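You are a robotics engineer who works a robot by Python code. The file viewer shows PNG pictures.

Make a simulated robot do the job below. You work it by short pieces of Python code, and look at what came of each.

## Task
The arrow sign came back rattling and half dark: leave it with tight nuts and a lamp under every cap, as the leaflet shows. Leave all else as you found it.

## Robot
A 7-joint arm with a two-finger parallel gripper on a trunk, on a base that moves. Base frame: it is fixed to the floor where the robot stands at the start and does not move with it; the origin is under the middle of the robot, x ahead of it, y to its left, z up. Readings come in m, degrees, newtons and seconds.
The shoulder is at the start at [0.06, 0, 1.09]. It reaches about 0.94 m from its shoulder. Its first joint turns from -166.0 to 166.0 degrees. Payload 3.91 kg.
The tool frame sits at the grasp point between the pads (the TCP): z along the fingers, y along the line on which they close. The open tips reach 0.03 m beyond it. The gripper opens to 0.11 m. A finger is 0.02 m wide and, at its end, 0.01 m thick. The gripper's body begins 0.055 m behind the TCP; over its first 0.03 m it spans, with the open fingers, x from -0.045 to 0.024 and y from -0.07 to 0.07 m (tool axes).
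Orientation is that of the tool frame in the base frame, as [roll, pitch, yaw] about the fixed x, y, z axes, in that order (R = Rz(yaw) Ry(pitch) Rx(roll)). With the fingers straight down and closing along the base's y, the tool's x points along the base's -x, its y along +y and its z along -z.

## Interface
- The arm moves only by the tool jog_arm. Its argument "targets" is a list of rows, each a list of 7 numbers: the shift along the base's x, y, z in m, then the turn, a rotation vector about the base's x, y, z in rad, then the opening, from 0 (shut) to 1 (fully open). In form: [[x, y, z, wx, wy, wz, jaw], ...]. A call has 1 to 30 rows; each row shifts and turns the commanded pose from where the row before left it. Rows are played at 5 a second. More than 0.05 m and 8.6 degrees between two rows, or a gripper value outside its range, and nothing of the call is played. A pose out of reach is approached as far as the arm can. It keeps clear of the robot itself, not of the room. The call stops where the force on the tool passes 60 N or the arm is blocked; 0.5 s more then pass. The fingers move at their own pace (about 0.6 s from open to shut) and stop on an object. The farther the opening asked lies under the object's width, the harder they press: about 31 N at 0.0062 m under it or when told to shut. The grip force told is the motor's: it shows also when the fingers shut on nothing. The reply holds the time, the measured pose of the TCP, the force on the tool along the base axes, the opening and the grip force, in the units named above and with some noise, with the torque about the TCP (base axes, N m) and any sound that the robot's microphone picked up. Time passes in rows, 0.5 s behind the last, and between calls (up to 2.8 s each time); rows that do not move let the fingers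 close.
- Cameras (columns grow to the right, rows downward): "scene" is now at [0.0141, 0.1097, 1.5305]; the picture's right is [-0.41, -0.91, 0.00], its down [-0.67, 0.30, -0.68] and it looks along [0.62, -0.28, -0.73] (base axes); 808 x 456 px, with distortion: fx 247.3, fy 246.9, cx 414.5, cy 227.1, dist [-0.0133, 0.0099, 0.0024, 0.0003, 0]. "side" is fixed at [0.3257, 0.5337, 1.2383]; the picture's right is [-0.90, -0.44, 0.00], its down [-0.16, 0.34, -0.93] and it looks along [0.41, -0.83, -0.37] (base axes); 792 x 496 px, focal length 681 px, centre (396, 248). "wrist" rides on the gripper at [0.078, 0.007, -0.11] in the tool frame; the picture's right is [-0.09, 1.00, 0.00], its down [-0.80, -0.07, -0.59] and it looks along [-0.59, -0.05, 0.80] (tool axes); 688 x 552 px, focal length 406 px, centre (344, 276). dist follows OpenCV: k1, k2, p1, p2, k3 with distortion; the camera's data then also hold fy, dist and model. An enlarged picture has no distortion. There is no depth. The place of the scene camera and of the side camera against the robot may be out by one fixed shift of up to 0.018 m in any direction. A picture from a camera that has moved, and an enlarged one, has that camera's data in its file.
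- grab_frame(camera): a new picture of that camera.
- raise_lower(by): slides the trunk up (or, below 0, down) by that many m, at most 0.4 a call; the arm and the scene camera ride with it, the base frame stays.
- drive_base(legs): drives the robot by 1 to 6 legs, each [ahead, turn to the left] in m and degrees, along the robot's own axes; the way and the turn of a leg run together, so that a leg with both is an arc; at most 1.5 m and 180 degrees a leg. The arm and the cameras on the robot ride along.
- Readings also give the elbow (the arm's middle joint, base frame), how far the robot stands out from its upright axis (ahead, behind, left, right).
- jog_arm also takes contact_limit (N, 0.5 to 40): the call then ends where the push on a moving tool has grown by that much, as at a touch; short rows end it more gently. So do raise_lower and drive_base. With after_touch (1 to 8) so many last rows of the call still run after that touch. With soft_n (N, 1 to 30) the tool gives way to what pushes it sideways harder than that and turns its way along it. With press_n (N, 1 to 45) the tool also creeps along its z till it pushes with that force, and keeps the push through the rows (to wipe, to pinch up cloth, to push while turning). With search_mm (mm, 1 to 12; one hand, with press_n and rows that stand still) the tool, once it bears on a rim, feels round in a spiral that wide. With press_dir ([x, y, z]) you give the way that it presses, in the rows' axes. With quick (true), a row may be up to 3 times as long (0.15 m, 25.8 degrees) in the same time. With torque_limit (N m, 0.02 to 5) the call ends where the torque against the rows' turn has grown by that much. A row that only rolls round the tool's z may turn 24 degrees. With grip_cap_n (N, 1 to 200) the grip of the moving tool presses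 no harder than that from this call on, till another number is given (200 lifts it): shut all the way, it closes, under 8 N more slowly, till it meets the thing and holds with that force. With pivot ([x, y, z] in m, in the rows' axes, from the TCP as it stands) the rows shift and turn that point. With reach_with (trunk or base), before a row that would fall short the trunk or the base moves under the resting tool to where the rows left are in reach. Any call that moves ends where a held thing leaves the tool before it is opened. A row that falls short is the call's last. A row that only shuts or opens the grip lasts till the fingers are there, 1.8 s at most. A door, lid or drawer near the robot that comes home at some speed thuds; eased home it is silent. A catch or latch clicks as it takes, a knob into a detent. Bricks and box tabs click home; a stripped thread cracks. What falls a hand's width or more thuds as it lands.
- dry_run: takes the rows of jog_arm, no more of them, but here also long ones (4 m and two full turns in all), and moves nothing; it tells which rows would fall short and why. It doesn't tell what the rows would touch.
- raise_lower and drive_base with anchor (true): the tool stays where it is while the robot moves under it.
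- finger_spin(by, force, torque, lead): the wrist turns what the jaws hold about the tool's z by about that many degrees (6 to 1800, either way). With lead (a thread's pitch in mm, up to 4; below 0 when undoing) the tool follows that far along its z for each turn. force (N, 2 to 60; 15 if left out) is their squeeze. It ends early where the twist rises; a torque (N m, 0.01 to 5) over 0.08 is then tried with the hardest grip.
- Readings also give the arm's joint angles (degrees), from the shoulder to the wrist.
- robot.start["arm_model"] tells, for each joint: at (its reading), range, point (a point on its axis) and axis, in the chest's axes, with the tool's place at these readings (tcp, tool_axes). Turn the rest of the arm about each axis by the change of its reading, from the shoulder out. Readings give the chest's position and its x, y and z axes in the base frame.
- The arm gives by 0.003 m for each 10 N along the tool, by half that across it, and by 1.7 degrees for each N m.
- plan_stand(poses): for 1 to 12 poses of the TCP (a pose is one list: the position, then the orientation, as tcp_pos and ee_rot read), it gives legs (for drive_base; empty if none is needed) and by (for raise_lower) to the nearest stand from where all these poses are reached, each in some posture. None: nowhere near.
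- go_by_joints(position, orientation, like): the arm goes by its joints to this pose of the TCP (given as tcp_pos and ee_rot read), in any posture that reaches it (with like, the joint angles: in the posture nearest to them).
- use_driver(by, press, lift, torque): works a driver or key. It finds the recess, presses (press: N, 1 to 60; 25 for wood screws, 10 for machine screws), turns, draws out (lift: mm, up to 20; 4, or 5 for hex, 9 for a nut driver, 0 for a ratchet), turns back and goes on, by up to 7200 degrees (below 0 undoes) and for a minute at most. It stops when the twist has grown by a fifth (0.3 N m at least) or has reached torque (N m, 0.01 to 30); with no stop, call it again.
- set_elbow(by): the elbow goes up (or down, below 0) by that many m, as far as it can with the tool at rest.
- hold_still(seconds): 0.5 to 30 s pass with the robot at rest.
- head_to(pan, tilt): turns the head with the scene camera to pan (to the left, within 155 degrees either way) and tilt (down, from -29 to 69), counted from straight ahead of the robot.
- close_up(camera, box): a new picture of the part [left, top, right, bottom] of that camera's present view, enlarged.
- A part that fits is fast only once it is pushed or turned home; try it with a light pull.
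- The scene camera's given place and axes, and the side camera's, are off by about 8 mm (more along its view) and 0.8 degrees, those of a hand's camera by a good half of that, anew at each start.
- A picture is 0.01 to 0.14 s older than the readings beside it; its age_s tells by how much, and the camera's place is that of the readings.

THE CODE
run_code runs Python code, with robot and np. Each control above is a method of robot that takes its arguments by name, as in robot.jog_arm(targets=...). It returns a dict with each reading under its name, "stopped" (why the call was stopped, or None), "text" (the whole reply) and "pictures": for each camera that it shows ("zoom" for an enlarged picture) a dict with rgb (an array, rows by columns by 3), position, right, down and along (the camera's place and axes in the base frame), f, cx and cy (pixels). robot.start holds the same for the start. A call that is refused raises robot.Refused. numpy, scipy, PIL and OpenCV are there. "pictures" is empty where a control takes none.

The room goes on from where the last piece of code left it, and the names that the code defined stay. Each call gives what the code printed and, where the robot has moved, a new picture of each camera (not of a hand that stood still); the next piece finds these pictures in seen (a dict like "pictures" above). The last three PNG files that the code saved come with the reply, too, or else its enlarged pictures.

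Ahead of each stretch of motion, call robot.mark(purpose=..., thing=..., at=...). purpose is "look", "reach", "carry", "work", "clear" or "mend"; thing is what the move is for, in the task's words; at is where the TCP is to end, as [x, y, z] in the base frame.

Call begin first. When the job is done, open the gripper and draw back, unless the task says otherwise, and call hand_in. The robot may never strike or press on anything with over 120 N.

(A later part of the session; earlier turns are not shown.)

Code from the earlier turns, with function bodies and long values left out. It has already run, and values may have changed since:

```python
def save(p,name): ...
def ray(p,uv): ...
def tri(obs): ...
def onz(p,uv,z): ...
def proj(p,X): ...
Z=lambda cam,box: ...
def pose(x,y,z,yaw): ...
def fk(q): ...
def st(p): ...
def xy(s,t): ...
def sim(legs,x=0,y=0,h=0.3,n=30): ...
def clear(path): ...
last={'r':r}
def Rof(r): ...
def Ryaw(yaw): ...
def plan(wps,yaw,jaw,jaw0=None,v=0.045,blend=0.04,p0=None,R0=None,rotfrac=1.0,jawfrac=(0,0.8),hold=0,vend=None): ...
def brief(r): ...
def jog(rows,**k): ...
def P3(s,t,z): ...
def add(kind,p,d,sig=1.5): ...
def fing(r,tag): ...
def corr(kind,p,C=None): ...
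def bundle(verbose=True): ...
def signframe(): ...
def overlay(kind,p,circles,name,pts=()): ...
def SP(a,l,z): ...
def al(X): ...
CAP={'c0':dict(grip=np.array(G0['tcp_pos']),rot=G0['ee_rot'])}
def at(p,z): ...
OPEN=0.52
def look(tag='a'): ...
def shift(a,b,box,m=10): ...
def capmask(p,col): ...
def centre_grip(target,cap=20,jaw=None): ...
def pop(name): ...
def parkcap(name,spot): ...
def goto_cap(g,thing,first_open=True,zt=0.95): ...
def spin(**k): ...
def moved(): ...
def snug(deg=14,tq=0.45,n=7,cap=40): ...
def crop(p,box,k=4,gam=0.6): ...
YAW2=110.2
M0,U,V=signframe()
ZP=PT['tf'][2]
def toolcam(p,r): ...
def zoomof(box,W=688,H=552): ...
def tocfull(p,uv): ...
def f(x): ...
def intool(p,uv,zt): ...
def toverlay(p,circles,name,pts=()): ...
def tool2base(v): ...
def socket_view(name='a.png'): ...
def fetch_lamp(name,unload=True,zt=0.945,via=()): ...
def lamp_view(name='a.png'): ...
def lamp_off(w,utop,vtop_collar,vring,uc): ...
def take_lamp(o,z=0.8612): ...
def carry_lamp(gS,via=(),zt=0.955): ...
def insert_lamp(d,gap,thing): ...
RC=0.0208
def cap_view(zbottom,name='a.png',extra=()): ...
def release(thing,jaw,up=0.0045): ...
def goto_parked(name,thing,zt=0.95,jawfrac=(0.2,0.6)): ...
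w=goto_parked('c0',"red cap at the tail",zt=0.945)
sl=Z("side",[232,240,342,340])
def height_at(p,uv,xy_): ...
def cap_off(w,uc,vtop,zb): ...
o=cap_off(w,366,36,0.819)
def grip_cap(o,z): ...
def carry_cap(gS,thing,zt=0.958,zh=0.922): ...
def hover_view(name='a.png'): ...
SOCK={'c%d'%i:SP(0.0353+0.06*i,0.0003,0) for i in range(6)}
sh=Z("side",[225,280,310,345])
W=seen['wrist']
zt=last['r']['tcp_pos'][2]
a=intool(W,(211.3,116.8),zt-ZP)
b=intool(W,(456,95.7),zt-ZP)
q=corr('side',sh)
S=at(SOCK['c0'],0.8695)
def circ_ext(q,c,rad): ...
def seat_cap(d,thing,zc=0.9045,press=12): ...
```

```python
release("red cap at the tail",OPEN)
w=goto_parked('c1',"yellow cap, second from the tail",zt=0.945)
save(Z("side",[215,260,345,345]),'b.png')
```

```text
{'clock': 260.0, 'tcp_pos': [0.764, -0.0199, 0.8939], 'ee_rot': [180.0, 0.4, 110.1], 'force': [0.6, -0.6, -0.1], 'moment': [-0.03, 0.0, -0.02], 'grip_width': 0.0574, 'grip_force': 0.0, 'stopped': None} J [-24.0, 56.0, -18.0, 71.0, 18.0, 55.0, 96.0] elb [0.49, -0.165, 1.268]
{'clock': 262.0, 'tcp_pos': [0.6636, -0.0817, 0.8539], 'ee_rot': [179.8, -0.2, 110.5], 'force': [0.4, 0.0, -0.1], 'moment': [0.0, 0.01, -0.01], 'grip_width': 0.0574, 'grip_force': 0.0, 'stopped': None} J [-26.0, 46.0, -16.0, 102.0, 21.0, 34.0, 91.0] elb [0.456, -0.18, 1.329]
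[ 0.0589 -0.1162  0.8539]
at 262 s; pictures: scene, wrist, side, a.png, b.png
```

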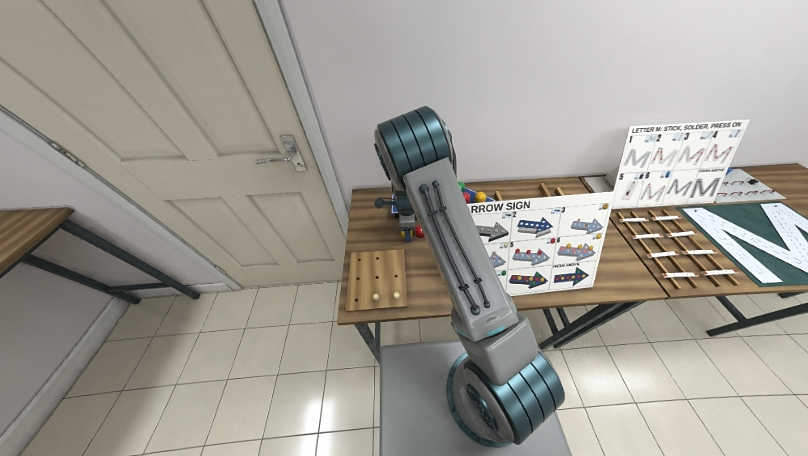

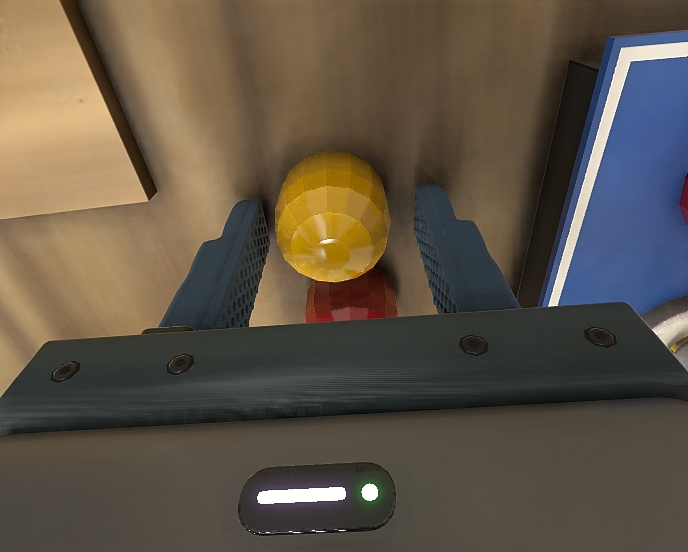

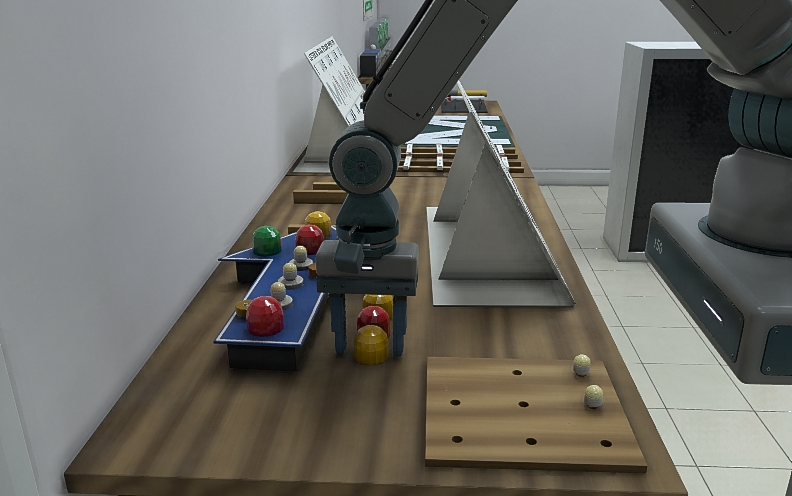

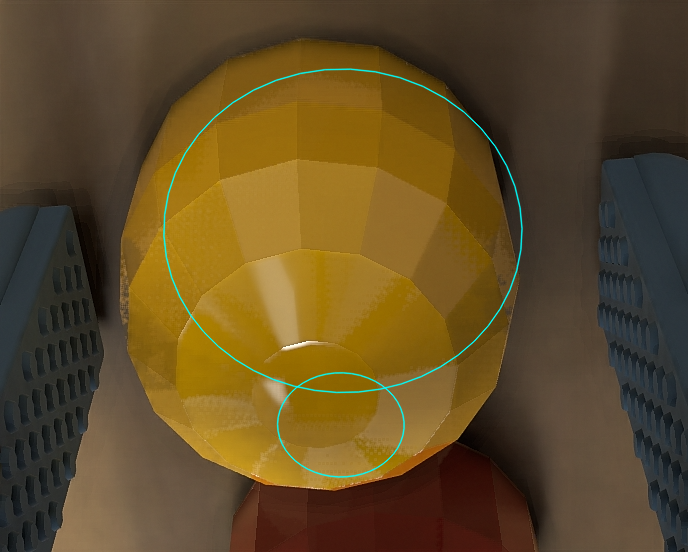

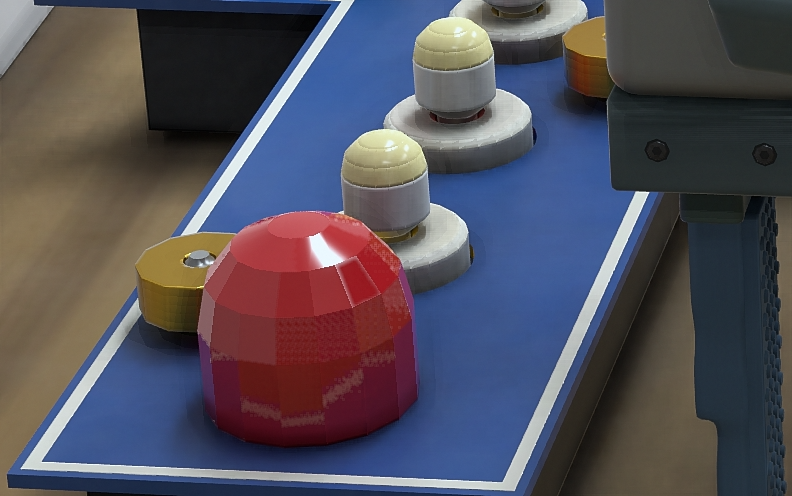

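```python
o=cap_off(w,320,39,0.819);print(o)
r=grip_cap(o,0.8535)
wg=cap_view(0.819,'c.png')
SOCK={'c%d'%i:SP(0.0365+0.06*i,0.0002,0) for i in range(6)}
r=carry_cap(SOCK['c1'],"yellow cap, second from the tail")
wh=hover_view()
sh=Z("side",[238,257,323,322]);save(sh,'b.png')
```

```text
[ 0.0033 -0.0016  0.    ]
{'clock': 263.3, 'tcp_pos': [0.6612, -0.0784, 0.8547], 'ee_rot': [179.8, -0.2, 110.5], 'force': [0.4, 0.2, -0.2], 'moment': [0.0, -0.02, 0.02], 'grip_width': 0.0414, 'grip_force': 17.6, 'stopped': None} J [-27.0, 46.0, -16.0, 102.0, 21.0, 34.0, 91.0] elb [0.454, -0.176, 1.33]
[ 0.055  -0.1173  0.8547]
{'clock': 265.5, 'tcp_pos': [0.7858, -0.0764, 0.9231], 'ee_rot': [-180.0, -0.3, 110.1], 'force': [0.5, 0.1, -0.7], 'moment': [-0.01, 0.02, 0.02], 'grip_width': 0.0414, 'grip_force': 17.7, 'stopped': None} J [-19.0, 52.0, -19.0, 75.0, 18.0, 56.0, 90.0] elb [0.498, -0.192, 1.293]
[0.0961 0.0003 0.9231]
at 265 s; pictures: scene, wrist, side, c.png, a.png, b.png
```

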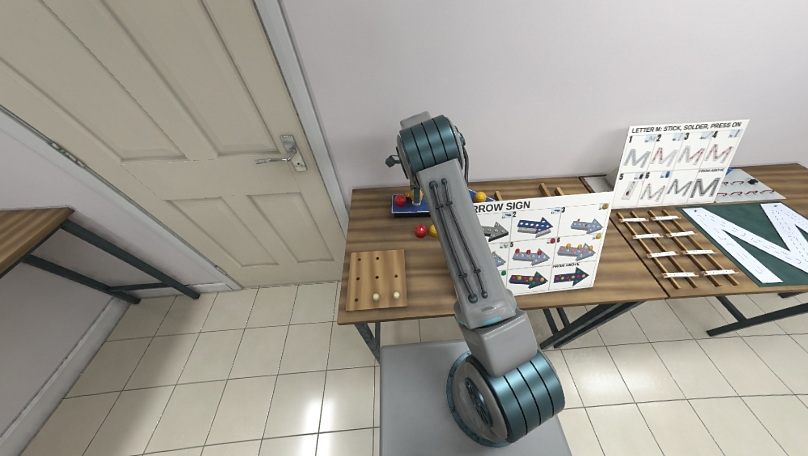

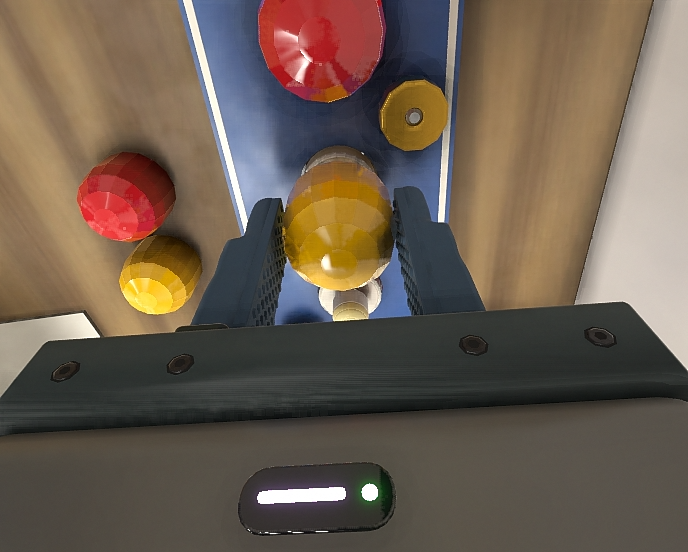

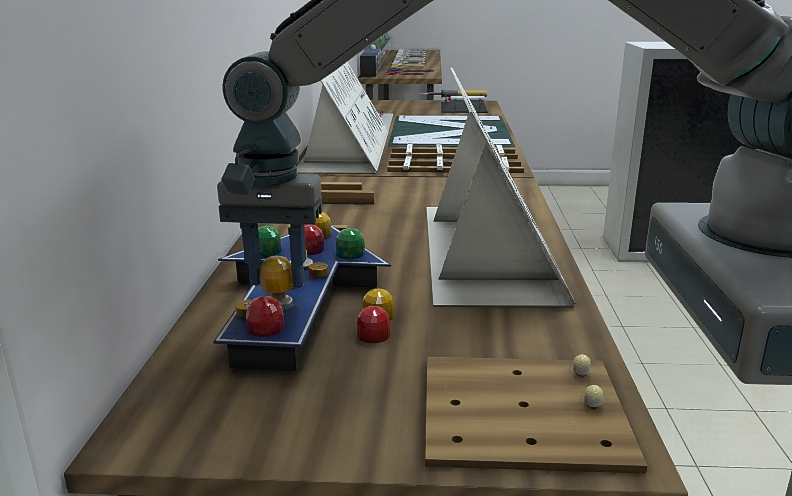

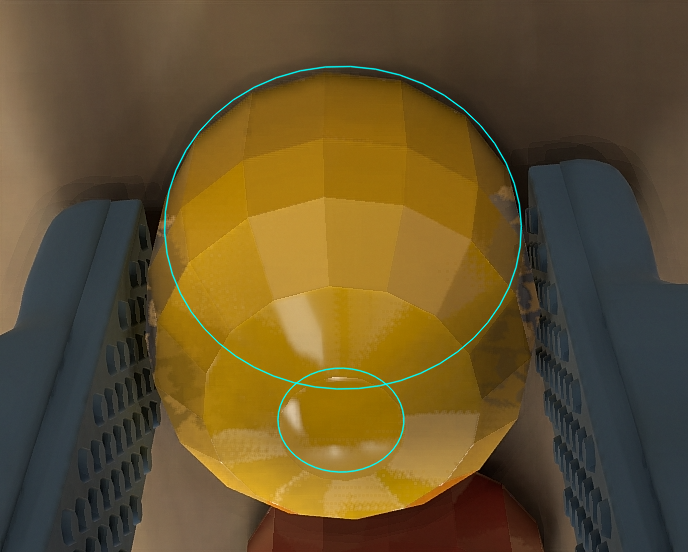

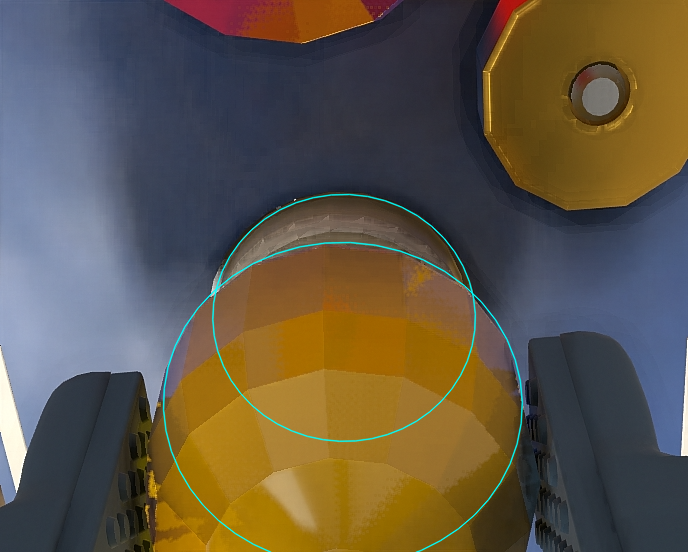

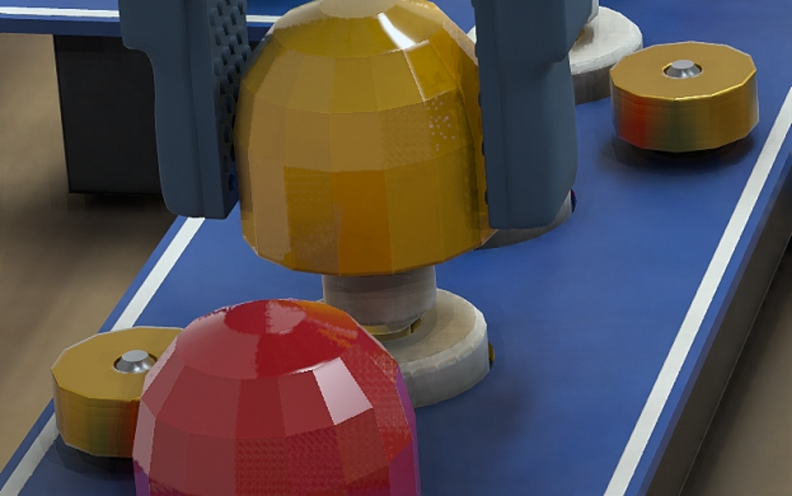

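```python
zt=last['r']['tcp_pos'][2]
s=intool(wh,(600,97),zt-0.878);print(s)
o=np.array([s[0]-0.030+0.0002,s[1]-0.0316,0]);o=np.clip(o,-0.0015,0.0015);print(o)
d=tool2base(o);d[2]=0
r=seat_cap(d,"yellow cap, second from the tail",zc=0.905)
assert 'snap' in r['text']
release("yellow cap, second from the tail",OPEN,up=0.0065)
w=goto_parked('c2',"red cap, third from the tail",zt=0.945)
save(Z("side",[215,260,345,345]),'b.png')
```

```text
[0.0304 0.0308 0.0451]
[ 0.0006 -0.0008  0.    ]
{'clock': 266.5, 'tcp_pos': [0.7845, -0.0732, 0.9039], 'ee_rot': [-180.0, -0.3, 110.1], 'force': [0.6, 0.3, 0.9], 'moment': [0.0, 0.0, 0.01], 'grip_width': 0.0414, 'grip_force': 18.0, 'stopped': None} J [-19.0, 54.0, -18.0, 76.0, 19.0, 54.0, 89.0] elb [0.503, -0.192, 1.288]
[0.0926 0.0002 0.9039]
{'clock': 267.9, 'tcp_pos': [0.7857, -0.0759, 0.8975], 'ee_rot': [179.9, -0.3, 110.2], 'force': [1.7, -0.2, 12.8], 'moment': [-0.04, 0.04, 0.0], 'grip_width': 0.0414, 'grip_force': 17.8, 'stopped': None} J [-19.0, 54.0, -18.0, 76.0, 19.0, 53.0, 89.0] elb [0.506, -0.185, 1.281]
   >> ['mean force: [1.76, 0.26, 6.32]', 'heard: snap']
[0.0955 0.0004 0.8975]
{'clock': 268.7, 'tcp_pos': [0.7839, -0.0752, 0.8966], 'ee_rot': [179.9, -0.3, 110.2], 'force': [0.4, -0.3, -0.5], 'moment': [-0.02, 0.01, 0.01], 'grip_width': 0.0571, 'grip_force': 0.0, 'stopped': None} J [-19.0, 54.0, -18.0, 76.0, 19.0, 53.0, 89.0] elb [0.505, -0.19, 1.284]
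{'clock': 270.5, 'tcp_pos': [0.6807, -0.1273, 0.8544], 'ee_rot': [-179.7, 0.0, 110.1], 'force': [-0.2, -0.3, 1.1], 'moment': [0.03, 0.04, 0.0], 'grip_width': 0.0571, 'grip_force': 0.1, 'stopped': None} J [-22.0, 46.0, -16.0, 104.0, 21.0, 34.0, 85.0] elb [0.471, -0.198, 1.33]
[ 0.1076 -0.1159  0.8544]
at 271 s; pictures: scene, wrist, side, a.png, b.png
```

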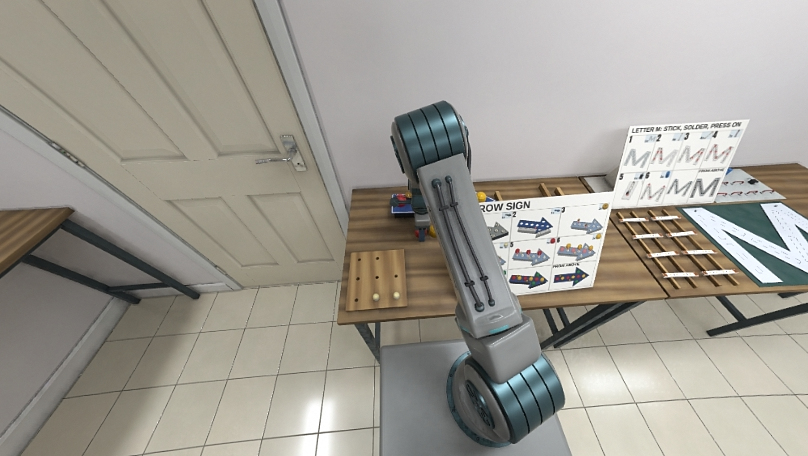

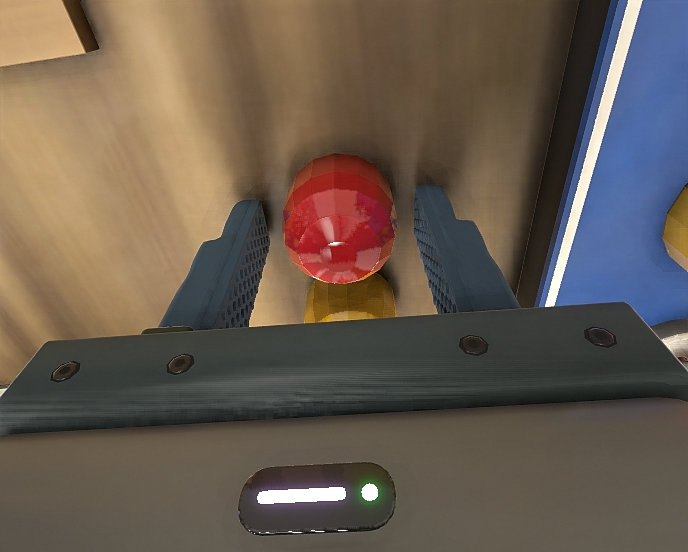

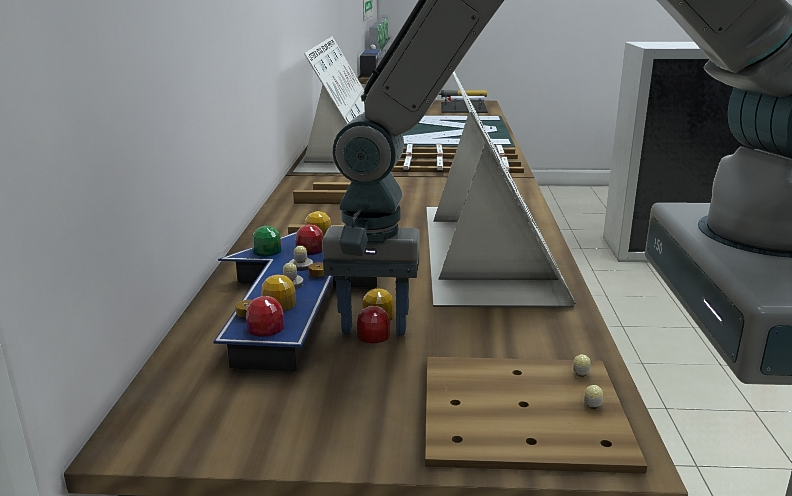

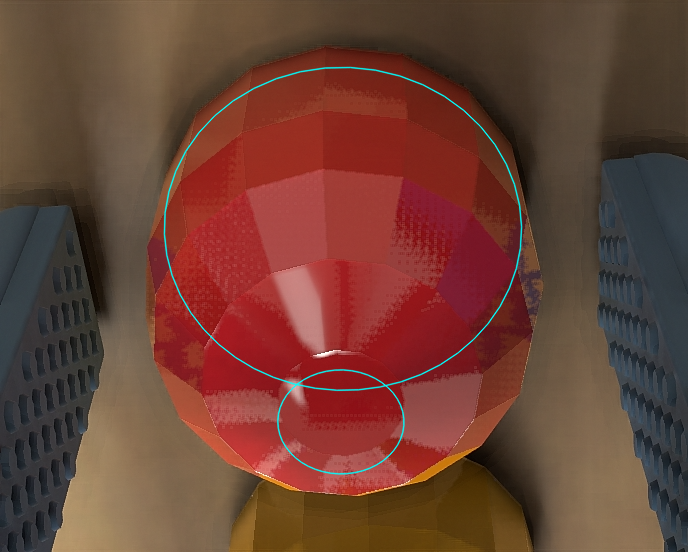

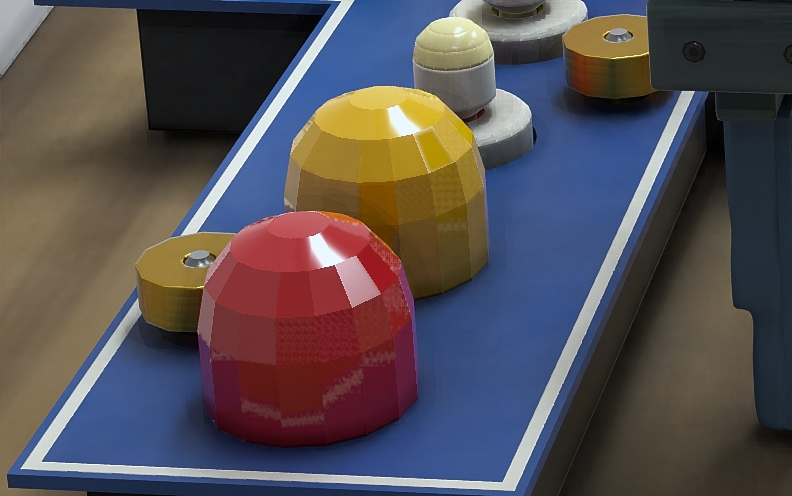

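```python
o=cap_off(w,345,46,0.819);print(o)
r=grip_cap(o,0.8535)
wg=cap_view(0.819,'c.png')
r=carry_cap(SOCK['c2'],"red cap, third from the tail")
wh=hover_view()
sh=Z("side",[250,238,335,303]);save(sh,'b.png')
```

```text
[0.0022 0.0009 0.    ]
{'clock': 271.6, 'tcp_pos': [0.6823, -0.124, 0.8548], 'ee_rot': [-179.7, 0.1, 110.1], 'force': [0.5, 1.4, 0.8], 'moment': [0.01, -0.01, -0.02], 'grip_width': 0.041, 'grip_force': 17.9, 'stopped': None} J [-22.0, 46.0, -16.0, 104.0, 21.0, 34.0, 86.0] elb [0.471, -0.194, 1.329]
[ 0.105  -0.1132  0.8548]
{'clock': 273.7, 'tcp_pos': [0.806, -0.1327, 0.92], 'ee_rot': [-179.9, 0.1, 110.1], 'force': [-0.3, -0.1, 0.1], 'moment': [0.01, -0.06, 0.02], 'grip_width': 0.041, 'grip_force': 17.9, 'stopped': None} J [-15.0, 51.0, -20.0, 78.0, 19.0, 54.0, 84.0] elb [0.515, -0.215, 1.303]
[ 0.1559 -0.0001  0.92  ]
at 274 s; pictures: scene, wrist, side, c.png, a.png, b.png
```

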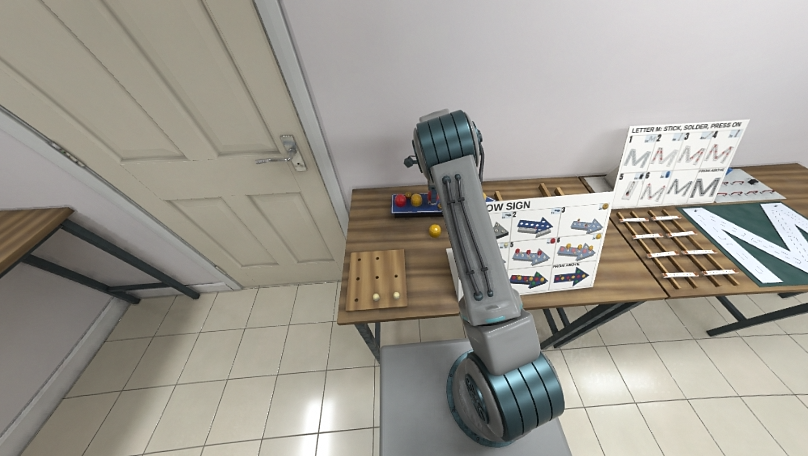

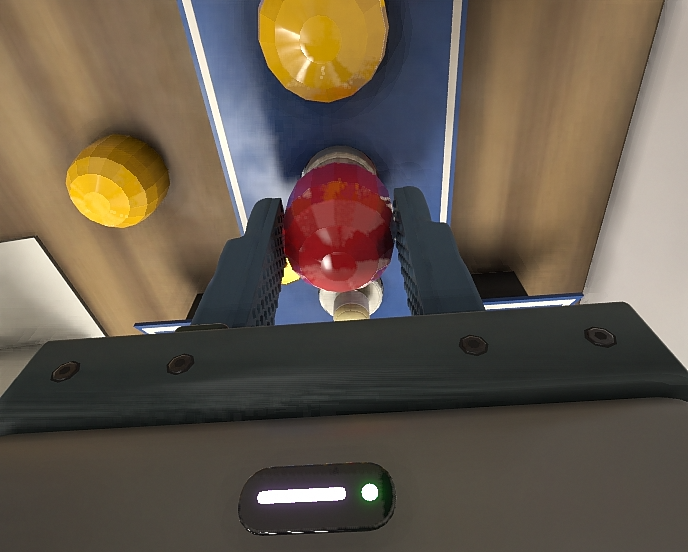

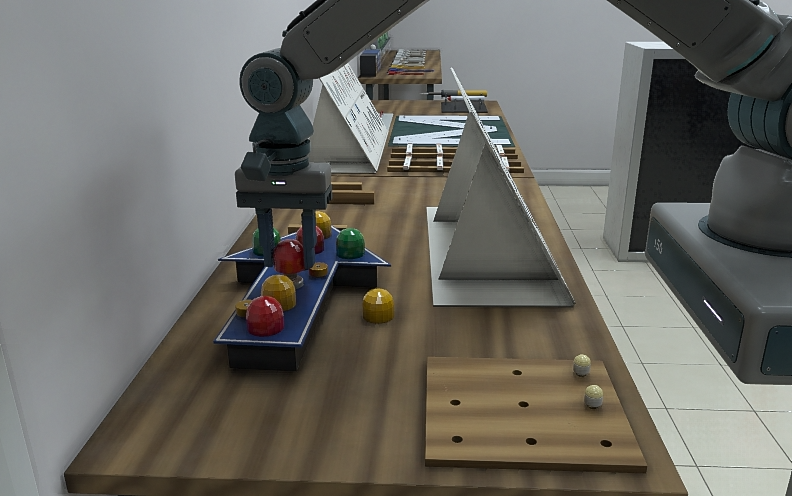

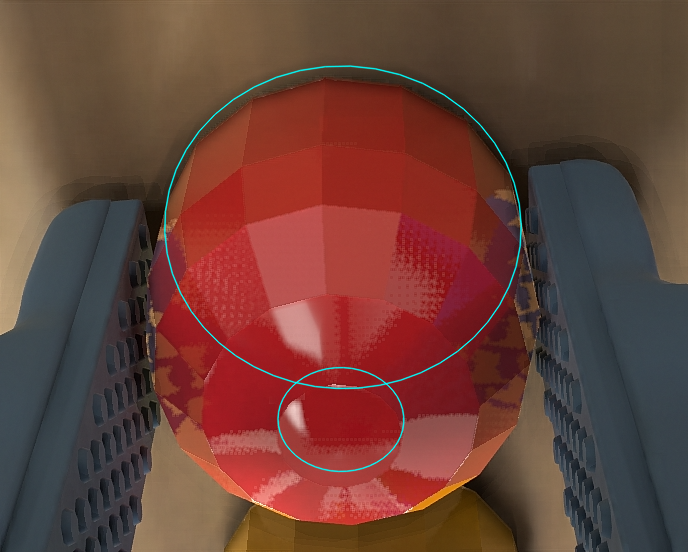

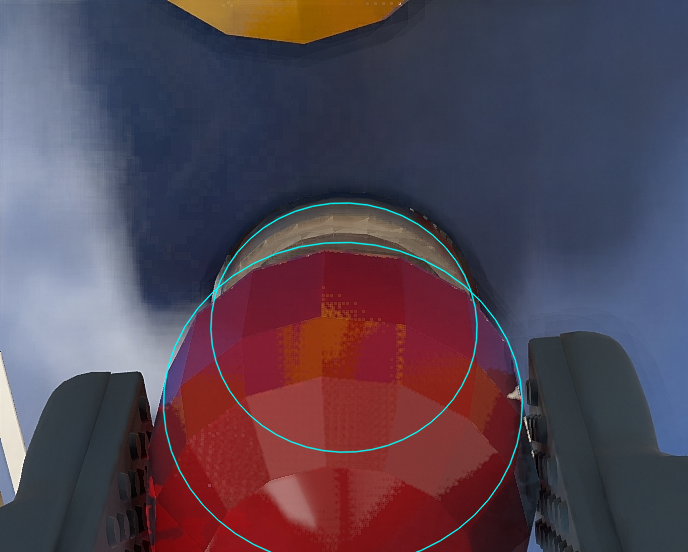

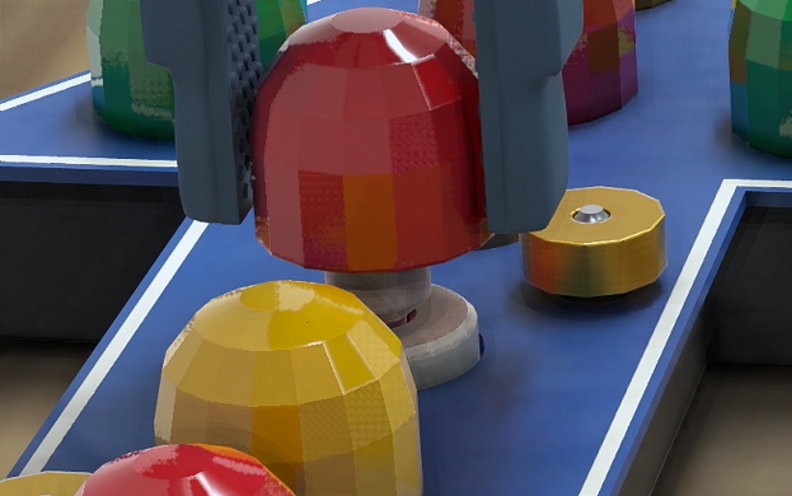

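```python
d=tool2base([0.0008,-0.0001,0]);d[2]=0
r=seat_cap(d,"red cap, third from the tail",zc=0.905)
assert 'snap' in r['text']
release("red cap, third from the tail",OPEN,up=0.0065)
CAP['c3']['park']=CAP['c3']['park']-0.001*U+0.001*V
w=goto_parked('c3',"yellow cap, fourth from the tail",zt=0.945)
save(Z("side",[245,205,375,290]),'b.png')
```

```text
{'clock': 274.6, 'tcp_pos': [0.8042, -0.1315, 0.9042], 'ee_rot': [-179.8, 0.2, 110.1], 'force': [-1.7, 0.2, 1.0], 'moment': [-0.01, 0.0, 0.01], 'grip_width': 0.041, 'grip_force': 18.1, 'stopped': None} J [-15.0, 52.0, -19.0, 79.0, 19.0, 52.0, 83.0] elb [0.515, -0.212, 1.296]
[ 0.1541 -0.0014  0.9042]
{'clock': 276.0, 'tcp_pos': [0.8057, -0.1326, 0.8966], 'ee_rot': [179.8, 0.1, 110.1], 'force': [3.1, 1.4, 12.3], 'moment': [-0.05, 0.06, 0.02], 'grip_width': 0.041, 'grip_force': 18.2, 'stopped': None} J [-14.0, 53.0, -19.0, 78.0, 19.0, 52.0, 83.0] elb [0.518, -0.212, 1.288]
   >> ['mean force: [1.96, 1.18, 5.12]', 'heard: snap']
[ 0.1557 -0.0004  0.8966]
{'clock': 276.7, 'tcp_pos': [0.8041, -0.133, 0.8966], 'ee_rot': [179.7, 0.1, 110.1], 'force': [0.6, 1.0, 0.2], 'moment': [0.02, 0.01, -0.01], 'grip_width': 0.057, 'grip_force': 0.0, 'stopped': None} J [-14.0, 53.0, -19.0, 79.0, 19.0, 51.0, 83.0] elb [0.517, -0.214, 1.293]
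{'clock': 278.5, 'tcp_pos': [0.7022, -0.1734, 0.8544], 'ee_rot': [-179.8, 0.1, 110.2], 'force': [-0.8, 0.7, -1.1], 'moment': [0.05, -0.03, 0.01], 'grip_width': 0.057, 'grip_force': 0.1, 'stopped': None} J [-17.0, 45.0, -17.0, 105.0, 22.0, 33.0, 79.0] elb [0.484, -0.218, 1.334]
[ 0.1583 -0.1116  0.8544]
at 279 s; pictures: scene, wrist, side, a.png, b.png
```

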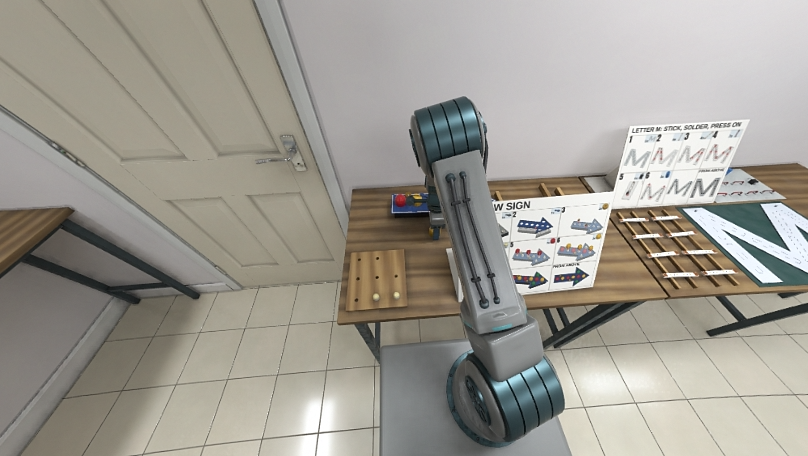

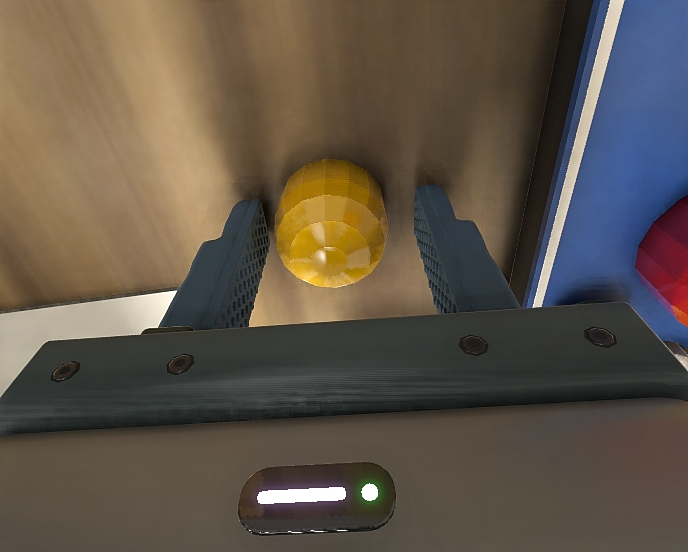

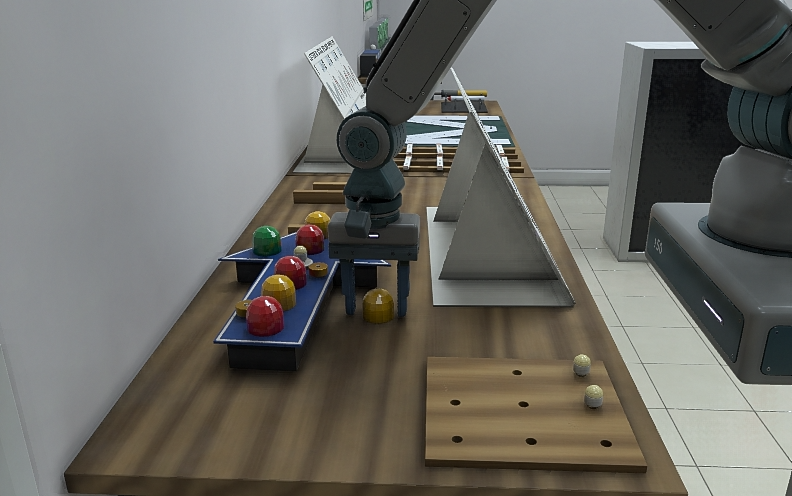

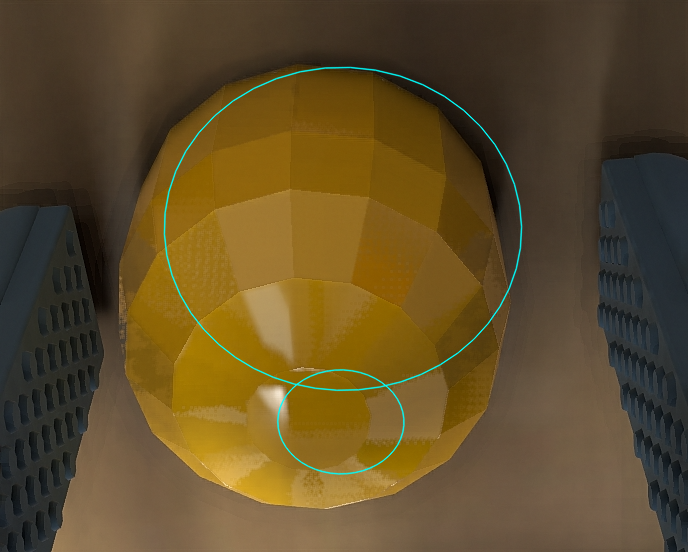

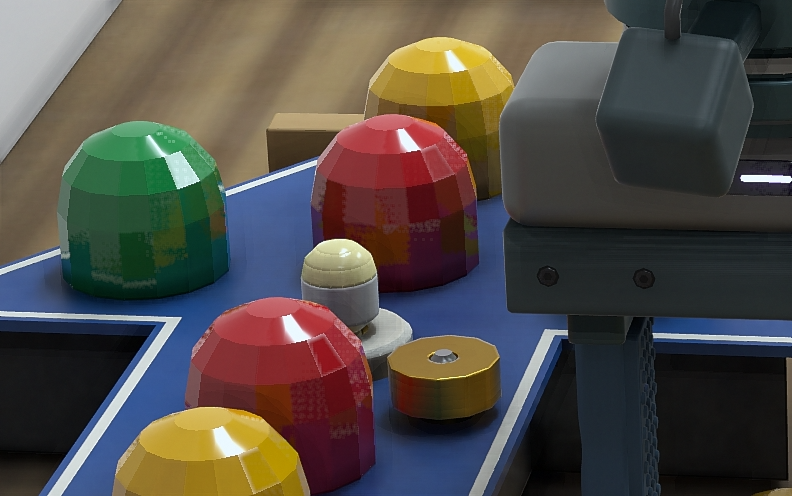

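```python
o=cap_off(w,315,65,0.819);o[0]-=0.0004;print(o)
r=grip_cap(o,0.8535)
wg=cap_view(0.819,'c.png')
r=carry_cap(SOCK['c3']+0.0003*U,"yellow cap, fourth from the tail",zt=0.96)
wh=hover_view()
sh=Z("side",[260,220,345,285]);save(sh,'b.png')
```

```text
[-0.     -0.0025  0.    ]
{'clock': 280.0, 'tcp_pos': [0.6985, -0.1731, 0.8524], 'ee_rot': [-179.7, 0.1, 110.1], 'force': [-0.4, -0.3, -0.7], 'moment': [0.0, 0.0, 0.0], 'grip_width': 0.0411, 'grip_force': 17.1, 'stopped': None} J [-17.0, 45.0, -17.0, 106.0, 22.0, 33.0, 79.0] elb [0.484, -0.218, 1.334]
[ 0.1567 -0.115   0.8524]
{'clock': 282.2, 'tcp_pos': [0.827, -0.1896, 0.9212], 'ee_rot': [179.9, -0.2, 110.3], 'force': [-0.1, -1.0, -0.6], 'moment': [-0.02, 0.0, -0.01], 'grip_width': 0.0411, 'grip_force': 18.3, 'stopped': None} J [-9.0, 51.0, -20.0, 79.0, 19.0, 54.0, 77.0] elb [0.53, -0.247, 1.304]
[ 0.2165 -0.      0.9212]
at 282 s; pictures: scene, wrist, side, c.png, a.png, b.png
```

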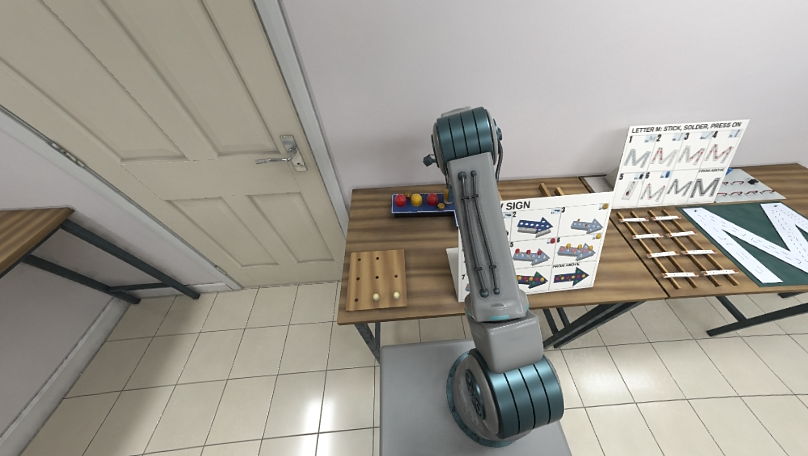

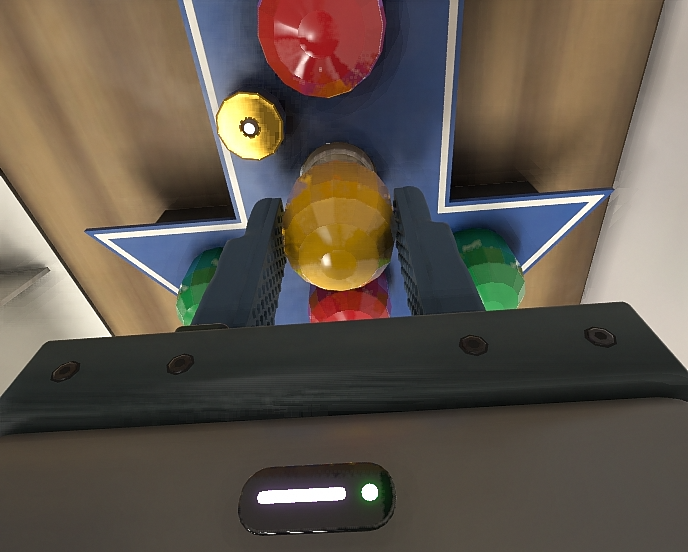

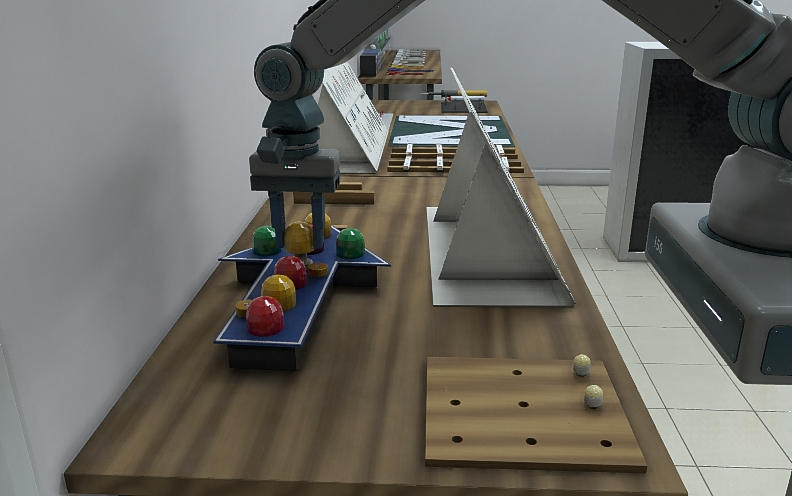

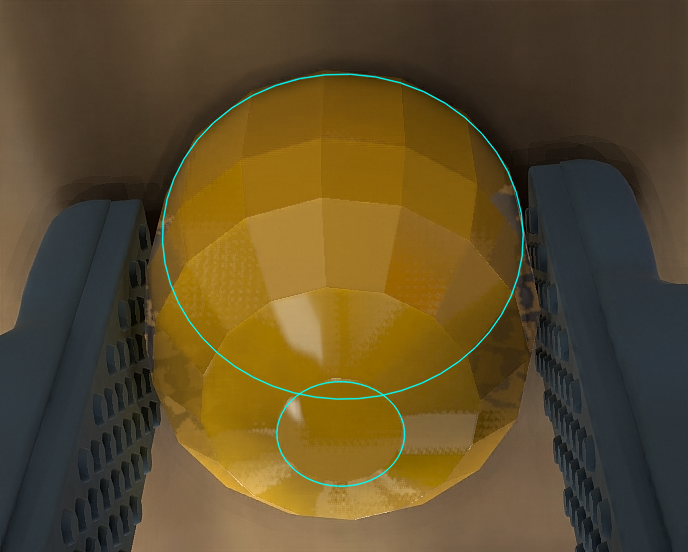

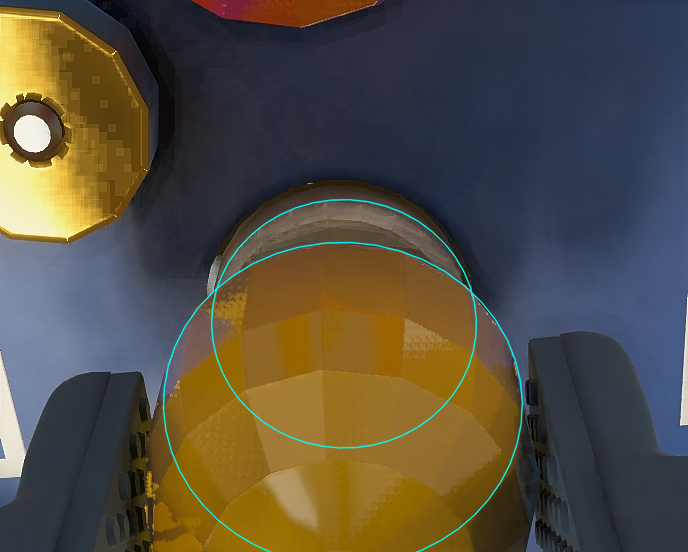

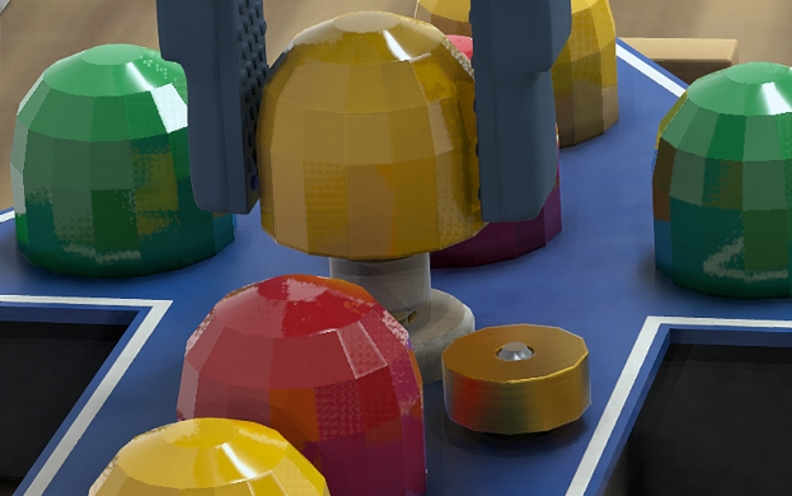

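```python
zt=last['r']['tcp_pos'][2]
s=intool(wh,(32,132),zt-0.878);print(s)
d=tool2base([0.0018,-0.0005,0]);d[2]=0
r=seat_cap(d,"yellow cap, fourth from the tail",zc=0.905)
assert 'snap' in r['text']
seat3=np.array(r['tcp_pos'])
NARROW=0.465
release("yellow cap, fourth from the tail",NARROW,up=0.0065)
SOCK['c4']=SP(0.2755,0.0,0);SOCK['c5']=SP(0.3355,0.0,0);SOCK['gf']=SP(0.2655,0.0618,0);SOCK['gn']=SP(0.2655,-0.0618,0)
def goto_head(name,thing,zh=0.928):
    g=SOCK[name];robot.mark(purpose="reach",thing=thing,at=at(g,0.8975).tolist())
    p=np.array(last['r']['tcp_pos'])
    r=jog(plan([at(p,0.943),at(g,0.943),at(g,zh)],YAW2,NARROW,v=0.03,blend=[0.012,0.008],hold=1));print(al(r['tcp_pos']))
    w=Z("wrist",[240,110,440,270]);zt=r['tcp_pos'][2]
    toverlay(w,[((0,0,zt-0.8635),RC),((0,0,zt-0.901),0.006)],'a.png');return w
w=goto_head('c4',"red cap in the arrow's head")
save(Z("side",[245,195,375,280]),'b.png')
```

```text
[ 0.0326 -0.0308  0.0432]
{'clock': 283.2, 'tcp_pos': [0.8263, -0.1898, 0.906], 'ee_rot': [179.9, -0.2, 110.3], 'force': [-0.7, 0.0, 0.2], 'moment': [-0.01, -0.01, 0.01], 'grip_width': 0.0411, 'grip_force': 18.1, 'stopped': None} J [-9.0, 52.0, -19.0, 79.0, 20.0, 52.0, 77.0] elb [0.534, -0.241, 1.296]
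[ 0.2165 -0.0007  0.906 ]
{'clock': 284.5, 'tcp_pos': [0.8269, -0.1882, 0.8952], 'ee_rot': [179.8, -0.1, 110.3], 'force': [-1.3, -0.7, 11.8], 'moment': [-0.09, 0.05, 0.0], 'grip_width': 0.0411, 'grip_force': 17.5, 'stopped': None} J [-9.0, 53.0, -19.0, 79.0, 20.0, 51.0, 77.0] elb [0.537, -0.24, 1.291]
   >> ['mean force: [-0.47, -0.03, 6.57]', 'heard: snap']
[0.2152 0.0004 0.8952]
{'clock': 285.3, 'tcp_pos': [0.8274, -0.1903, 0.8963], 'ee_rot': [179.9, -0.1, 110.3], 'force': [-1.5, -0.1, -0.3], 'moment': [0.0, 0.01, 0.02], 'grip_width': 0.0513, 'grip_force': 0.0, 'stopped': None} J [-9.0, 53.0, -19.0, 79.0, 20.0, 51.0, 77.0] elb [0.536, -0.241, 1.294]
{'clock': 286.7, 'tcp_pos': [0.8471, -0.2452, 0.9293], 'ee_rot': [-180.0, -0.2, 110.3], 'force': [0.3, 0.0, 0.4], 'moment': [0.01, 0.01, 0.0], 'grip_width': 0.0513, 'grip_force': 0.0, 'stopped': None} J [-4.0, 50.0, -20.0, 78.0, 19.0, 55.0, 72.0] elb [0.538, -0.27, 1.306]
[ 0.2756 -0.0003  0.9293]
at 287 s; pictures: scene, wrist, side, a.png, b.png
```

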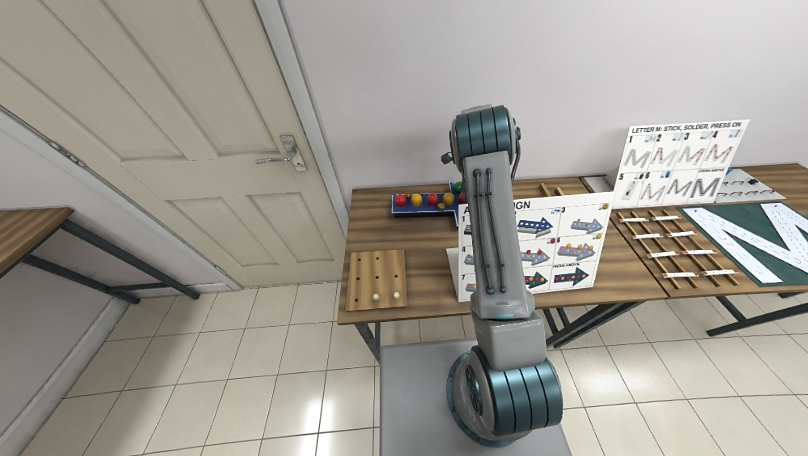

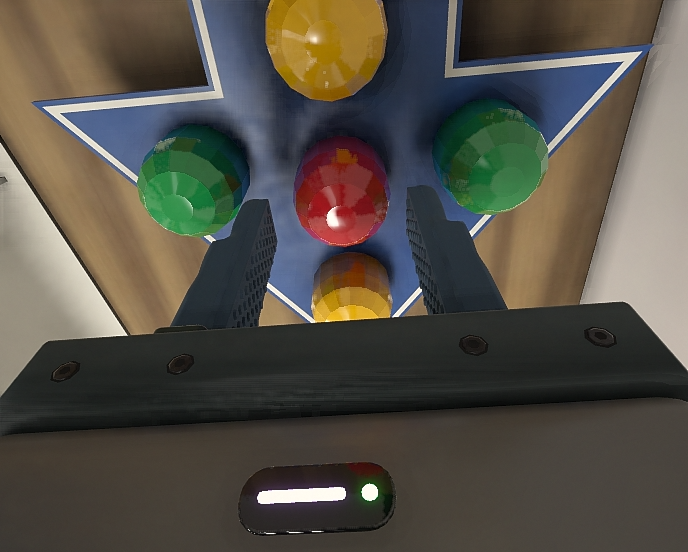

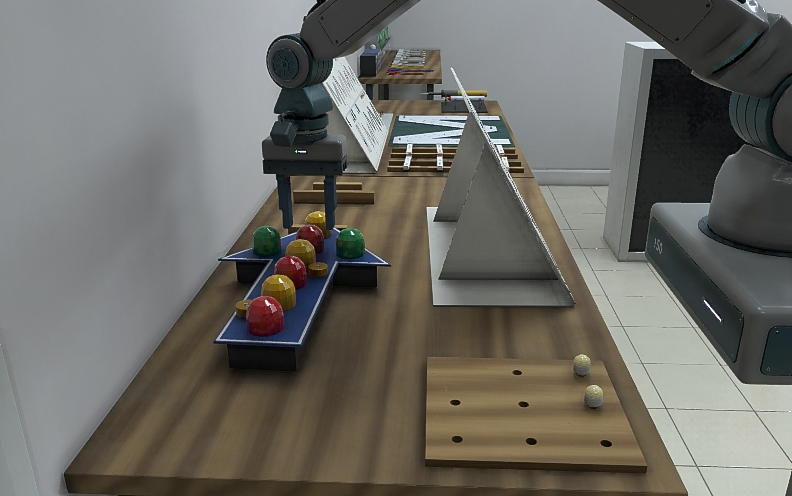

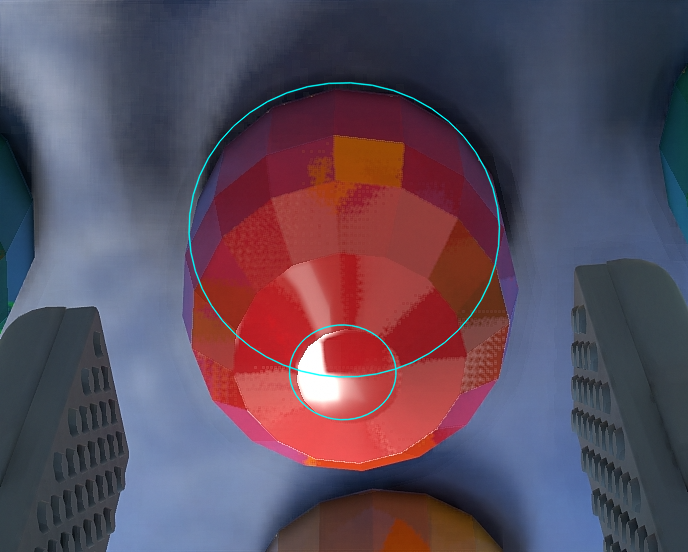

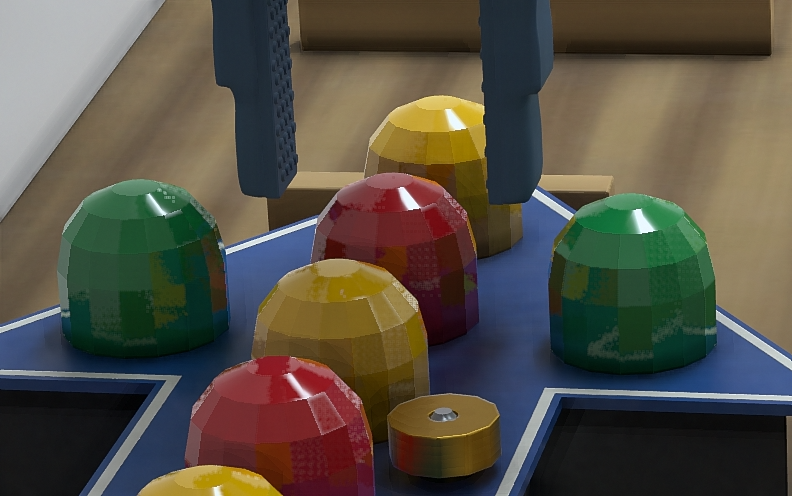

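```python
W=seen['wrist'];zt=last['r']['tcp_pos'][2]
print('greens',intool(W,(180,208),zt-0.901),intool(W,(500,173),zt-0.901),'red',intool(w,(349,376),zt-0.901))
def lift_head(name,thing,o):
    p=np.array(last['r']['tcp_pos']);d=tool2base(o);g=at(p+d,0.8975)
    r=jog(plan([at(g,0.915),g],YAW2,NARROW,v=0.018,blend=0.008)+[[0,0,0,0,0,0,0.0]],grip_cap_n=20);print(al(r['tcp_pos']))
    assert r['stopped'] is None and 0.039<r['grip_width']<0.043
    robot.mark(purpose="work",thing=thing,at=at(g,0.94).tolist())
    wg=cap_view(0.8635,'c.png')
    r=pop(name)
    assert r['stopped'] is None and 'pop' in r['text']
    p=np.array(r['tcp_pos'])
    r=jog(plan([at(p,0.94)],YAW2,0.0,v=0.02));print(al(r['tcp_pos']))
    return hover_view()
wh=lift_head('c4',"red cap in the arrow's head",[-0.0004,0.0006,0])
save(Z("side",[255,190,365,270]),'b.png')
```

```text
greens [ 0.0097 -0.0601  0.0283] [0.0131 0.0595 0.0283] red [-0.0005  0.0007  0.0283]
{'clock': 288.3, 'tcp_pos': [0.8473, -0.2432, 0.8963], 'ee_rot': [-179.9, 0.3, 110.3], 'force': [-1.4, -0.7, 0.2], 'moment': [0.0, -0.02, 0.01], 'grip_width': 0.0409, 'grip_force': 18.8, 'stopped': None} J [-4.0, 53.0, -20.0, 78.0, 20.0, 52.0, 72.0] elb [0.548, -0.266, 1.291]
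[0.2738 0.0006 0.8963]
grip at [0.2738 0.0006 0.8963]
{'clock': 289.4, 'tcp_pos': [0.8464, -0.2431, 0.905], 'ee_rot': [-179.8, 0.2, 110.3], 'force': [0.4, -0.8, -0.7], 'moment': [0.0, 0.02, 0.02], 'grip_width': 0.0409, 'grip_force': 18.0, 'stopped': None} J [-4.0, 52.0, -20.0, 78.0, 19.0, 53.0, 72.0] elb [0.545, -0.268, 1.293]
   >> ['heard: pop']
{'clock': 290.4, 'tcp_pos': [0.8477, -0.2443, 0.9417], 'ee_rot': [-179.8, 0.3, 110.3], 'force': [0.5, -0.4, 0.0], 'moment': [0.0, 0.05, -0.03], 'grip_width': 0.0409, 'grip_force': 17.7, 'stopped': None} J [-4.0, 50.0, -21.0, 78.0, 18.0, 56.0, 73.0] elb [0.539, -0.27, 1.309]
[0.275  0.0006 0.9417]
at 290 s; pictures: scene, wrist, side, c.png, a.png, b.png
```

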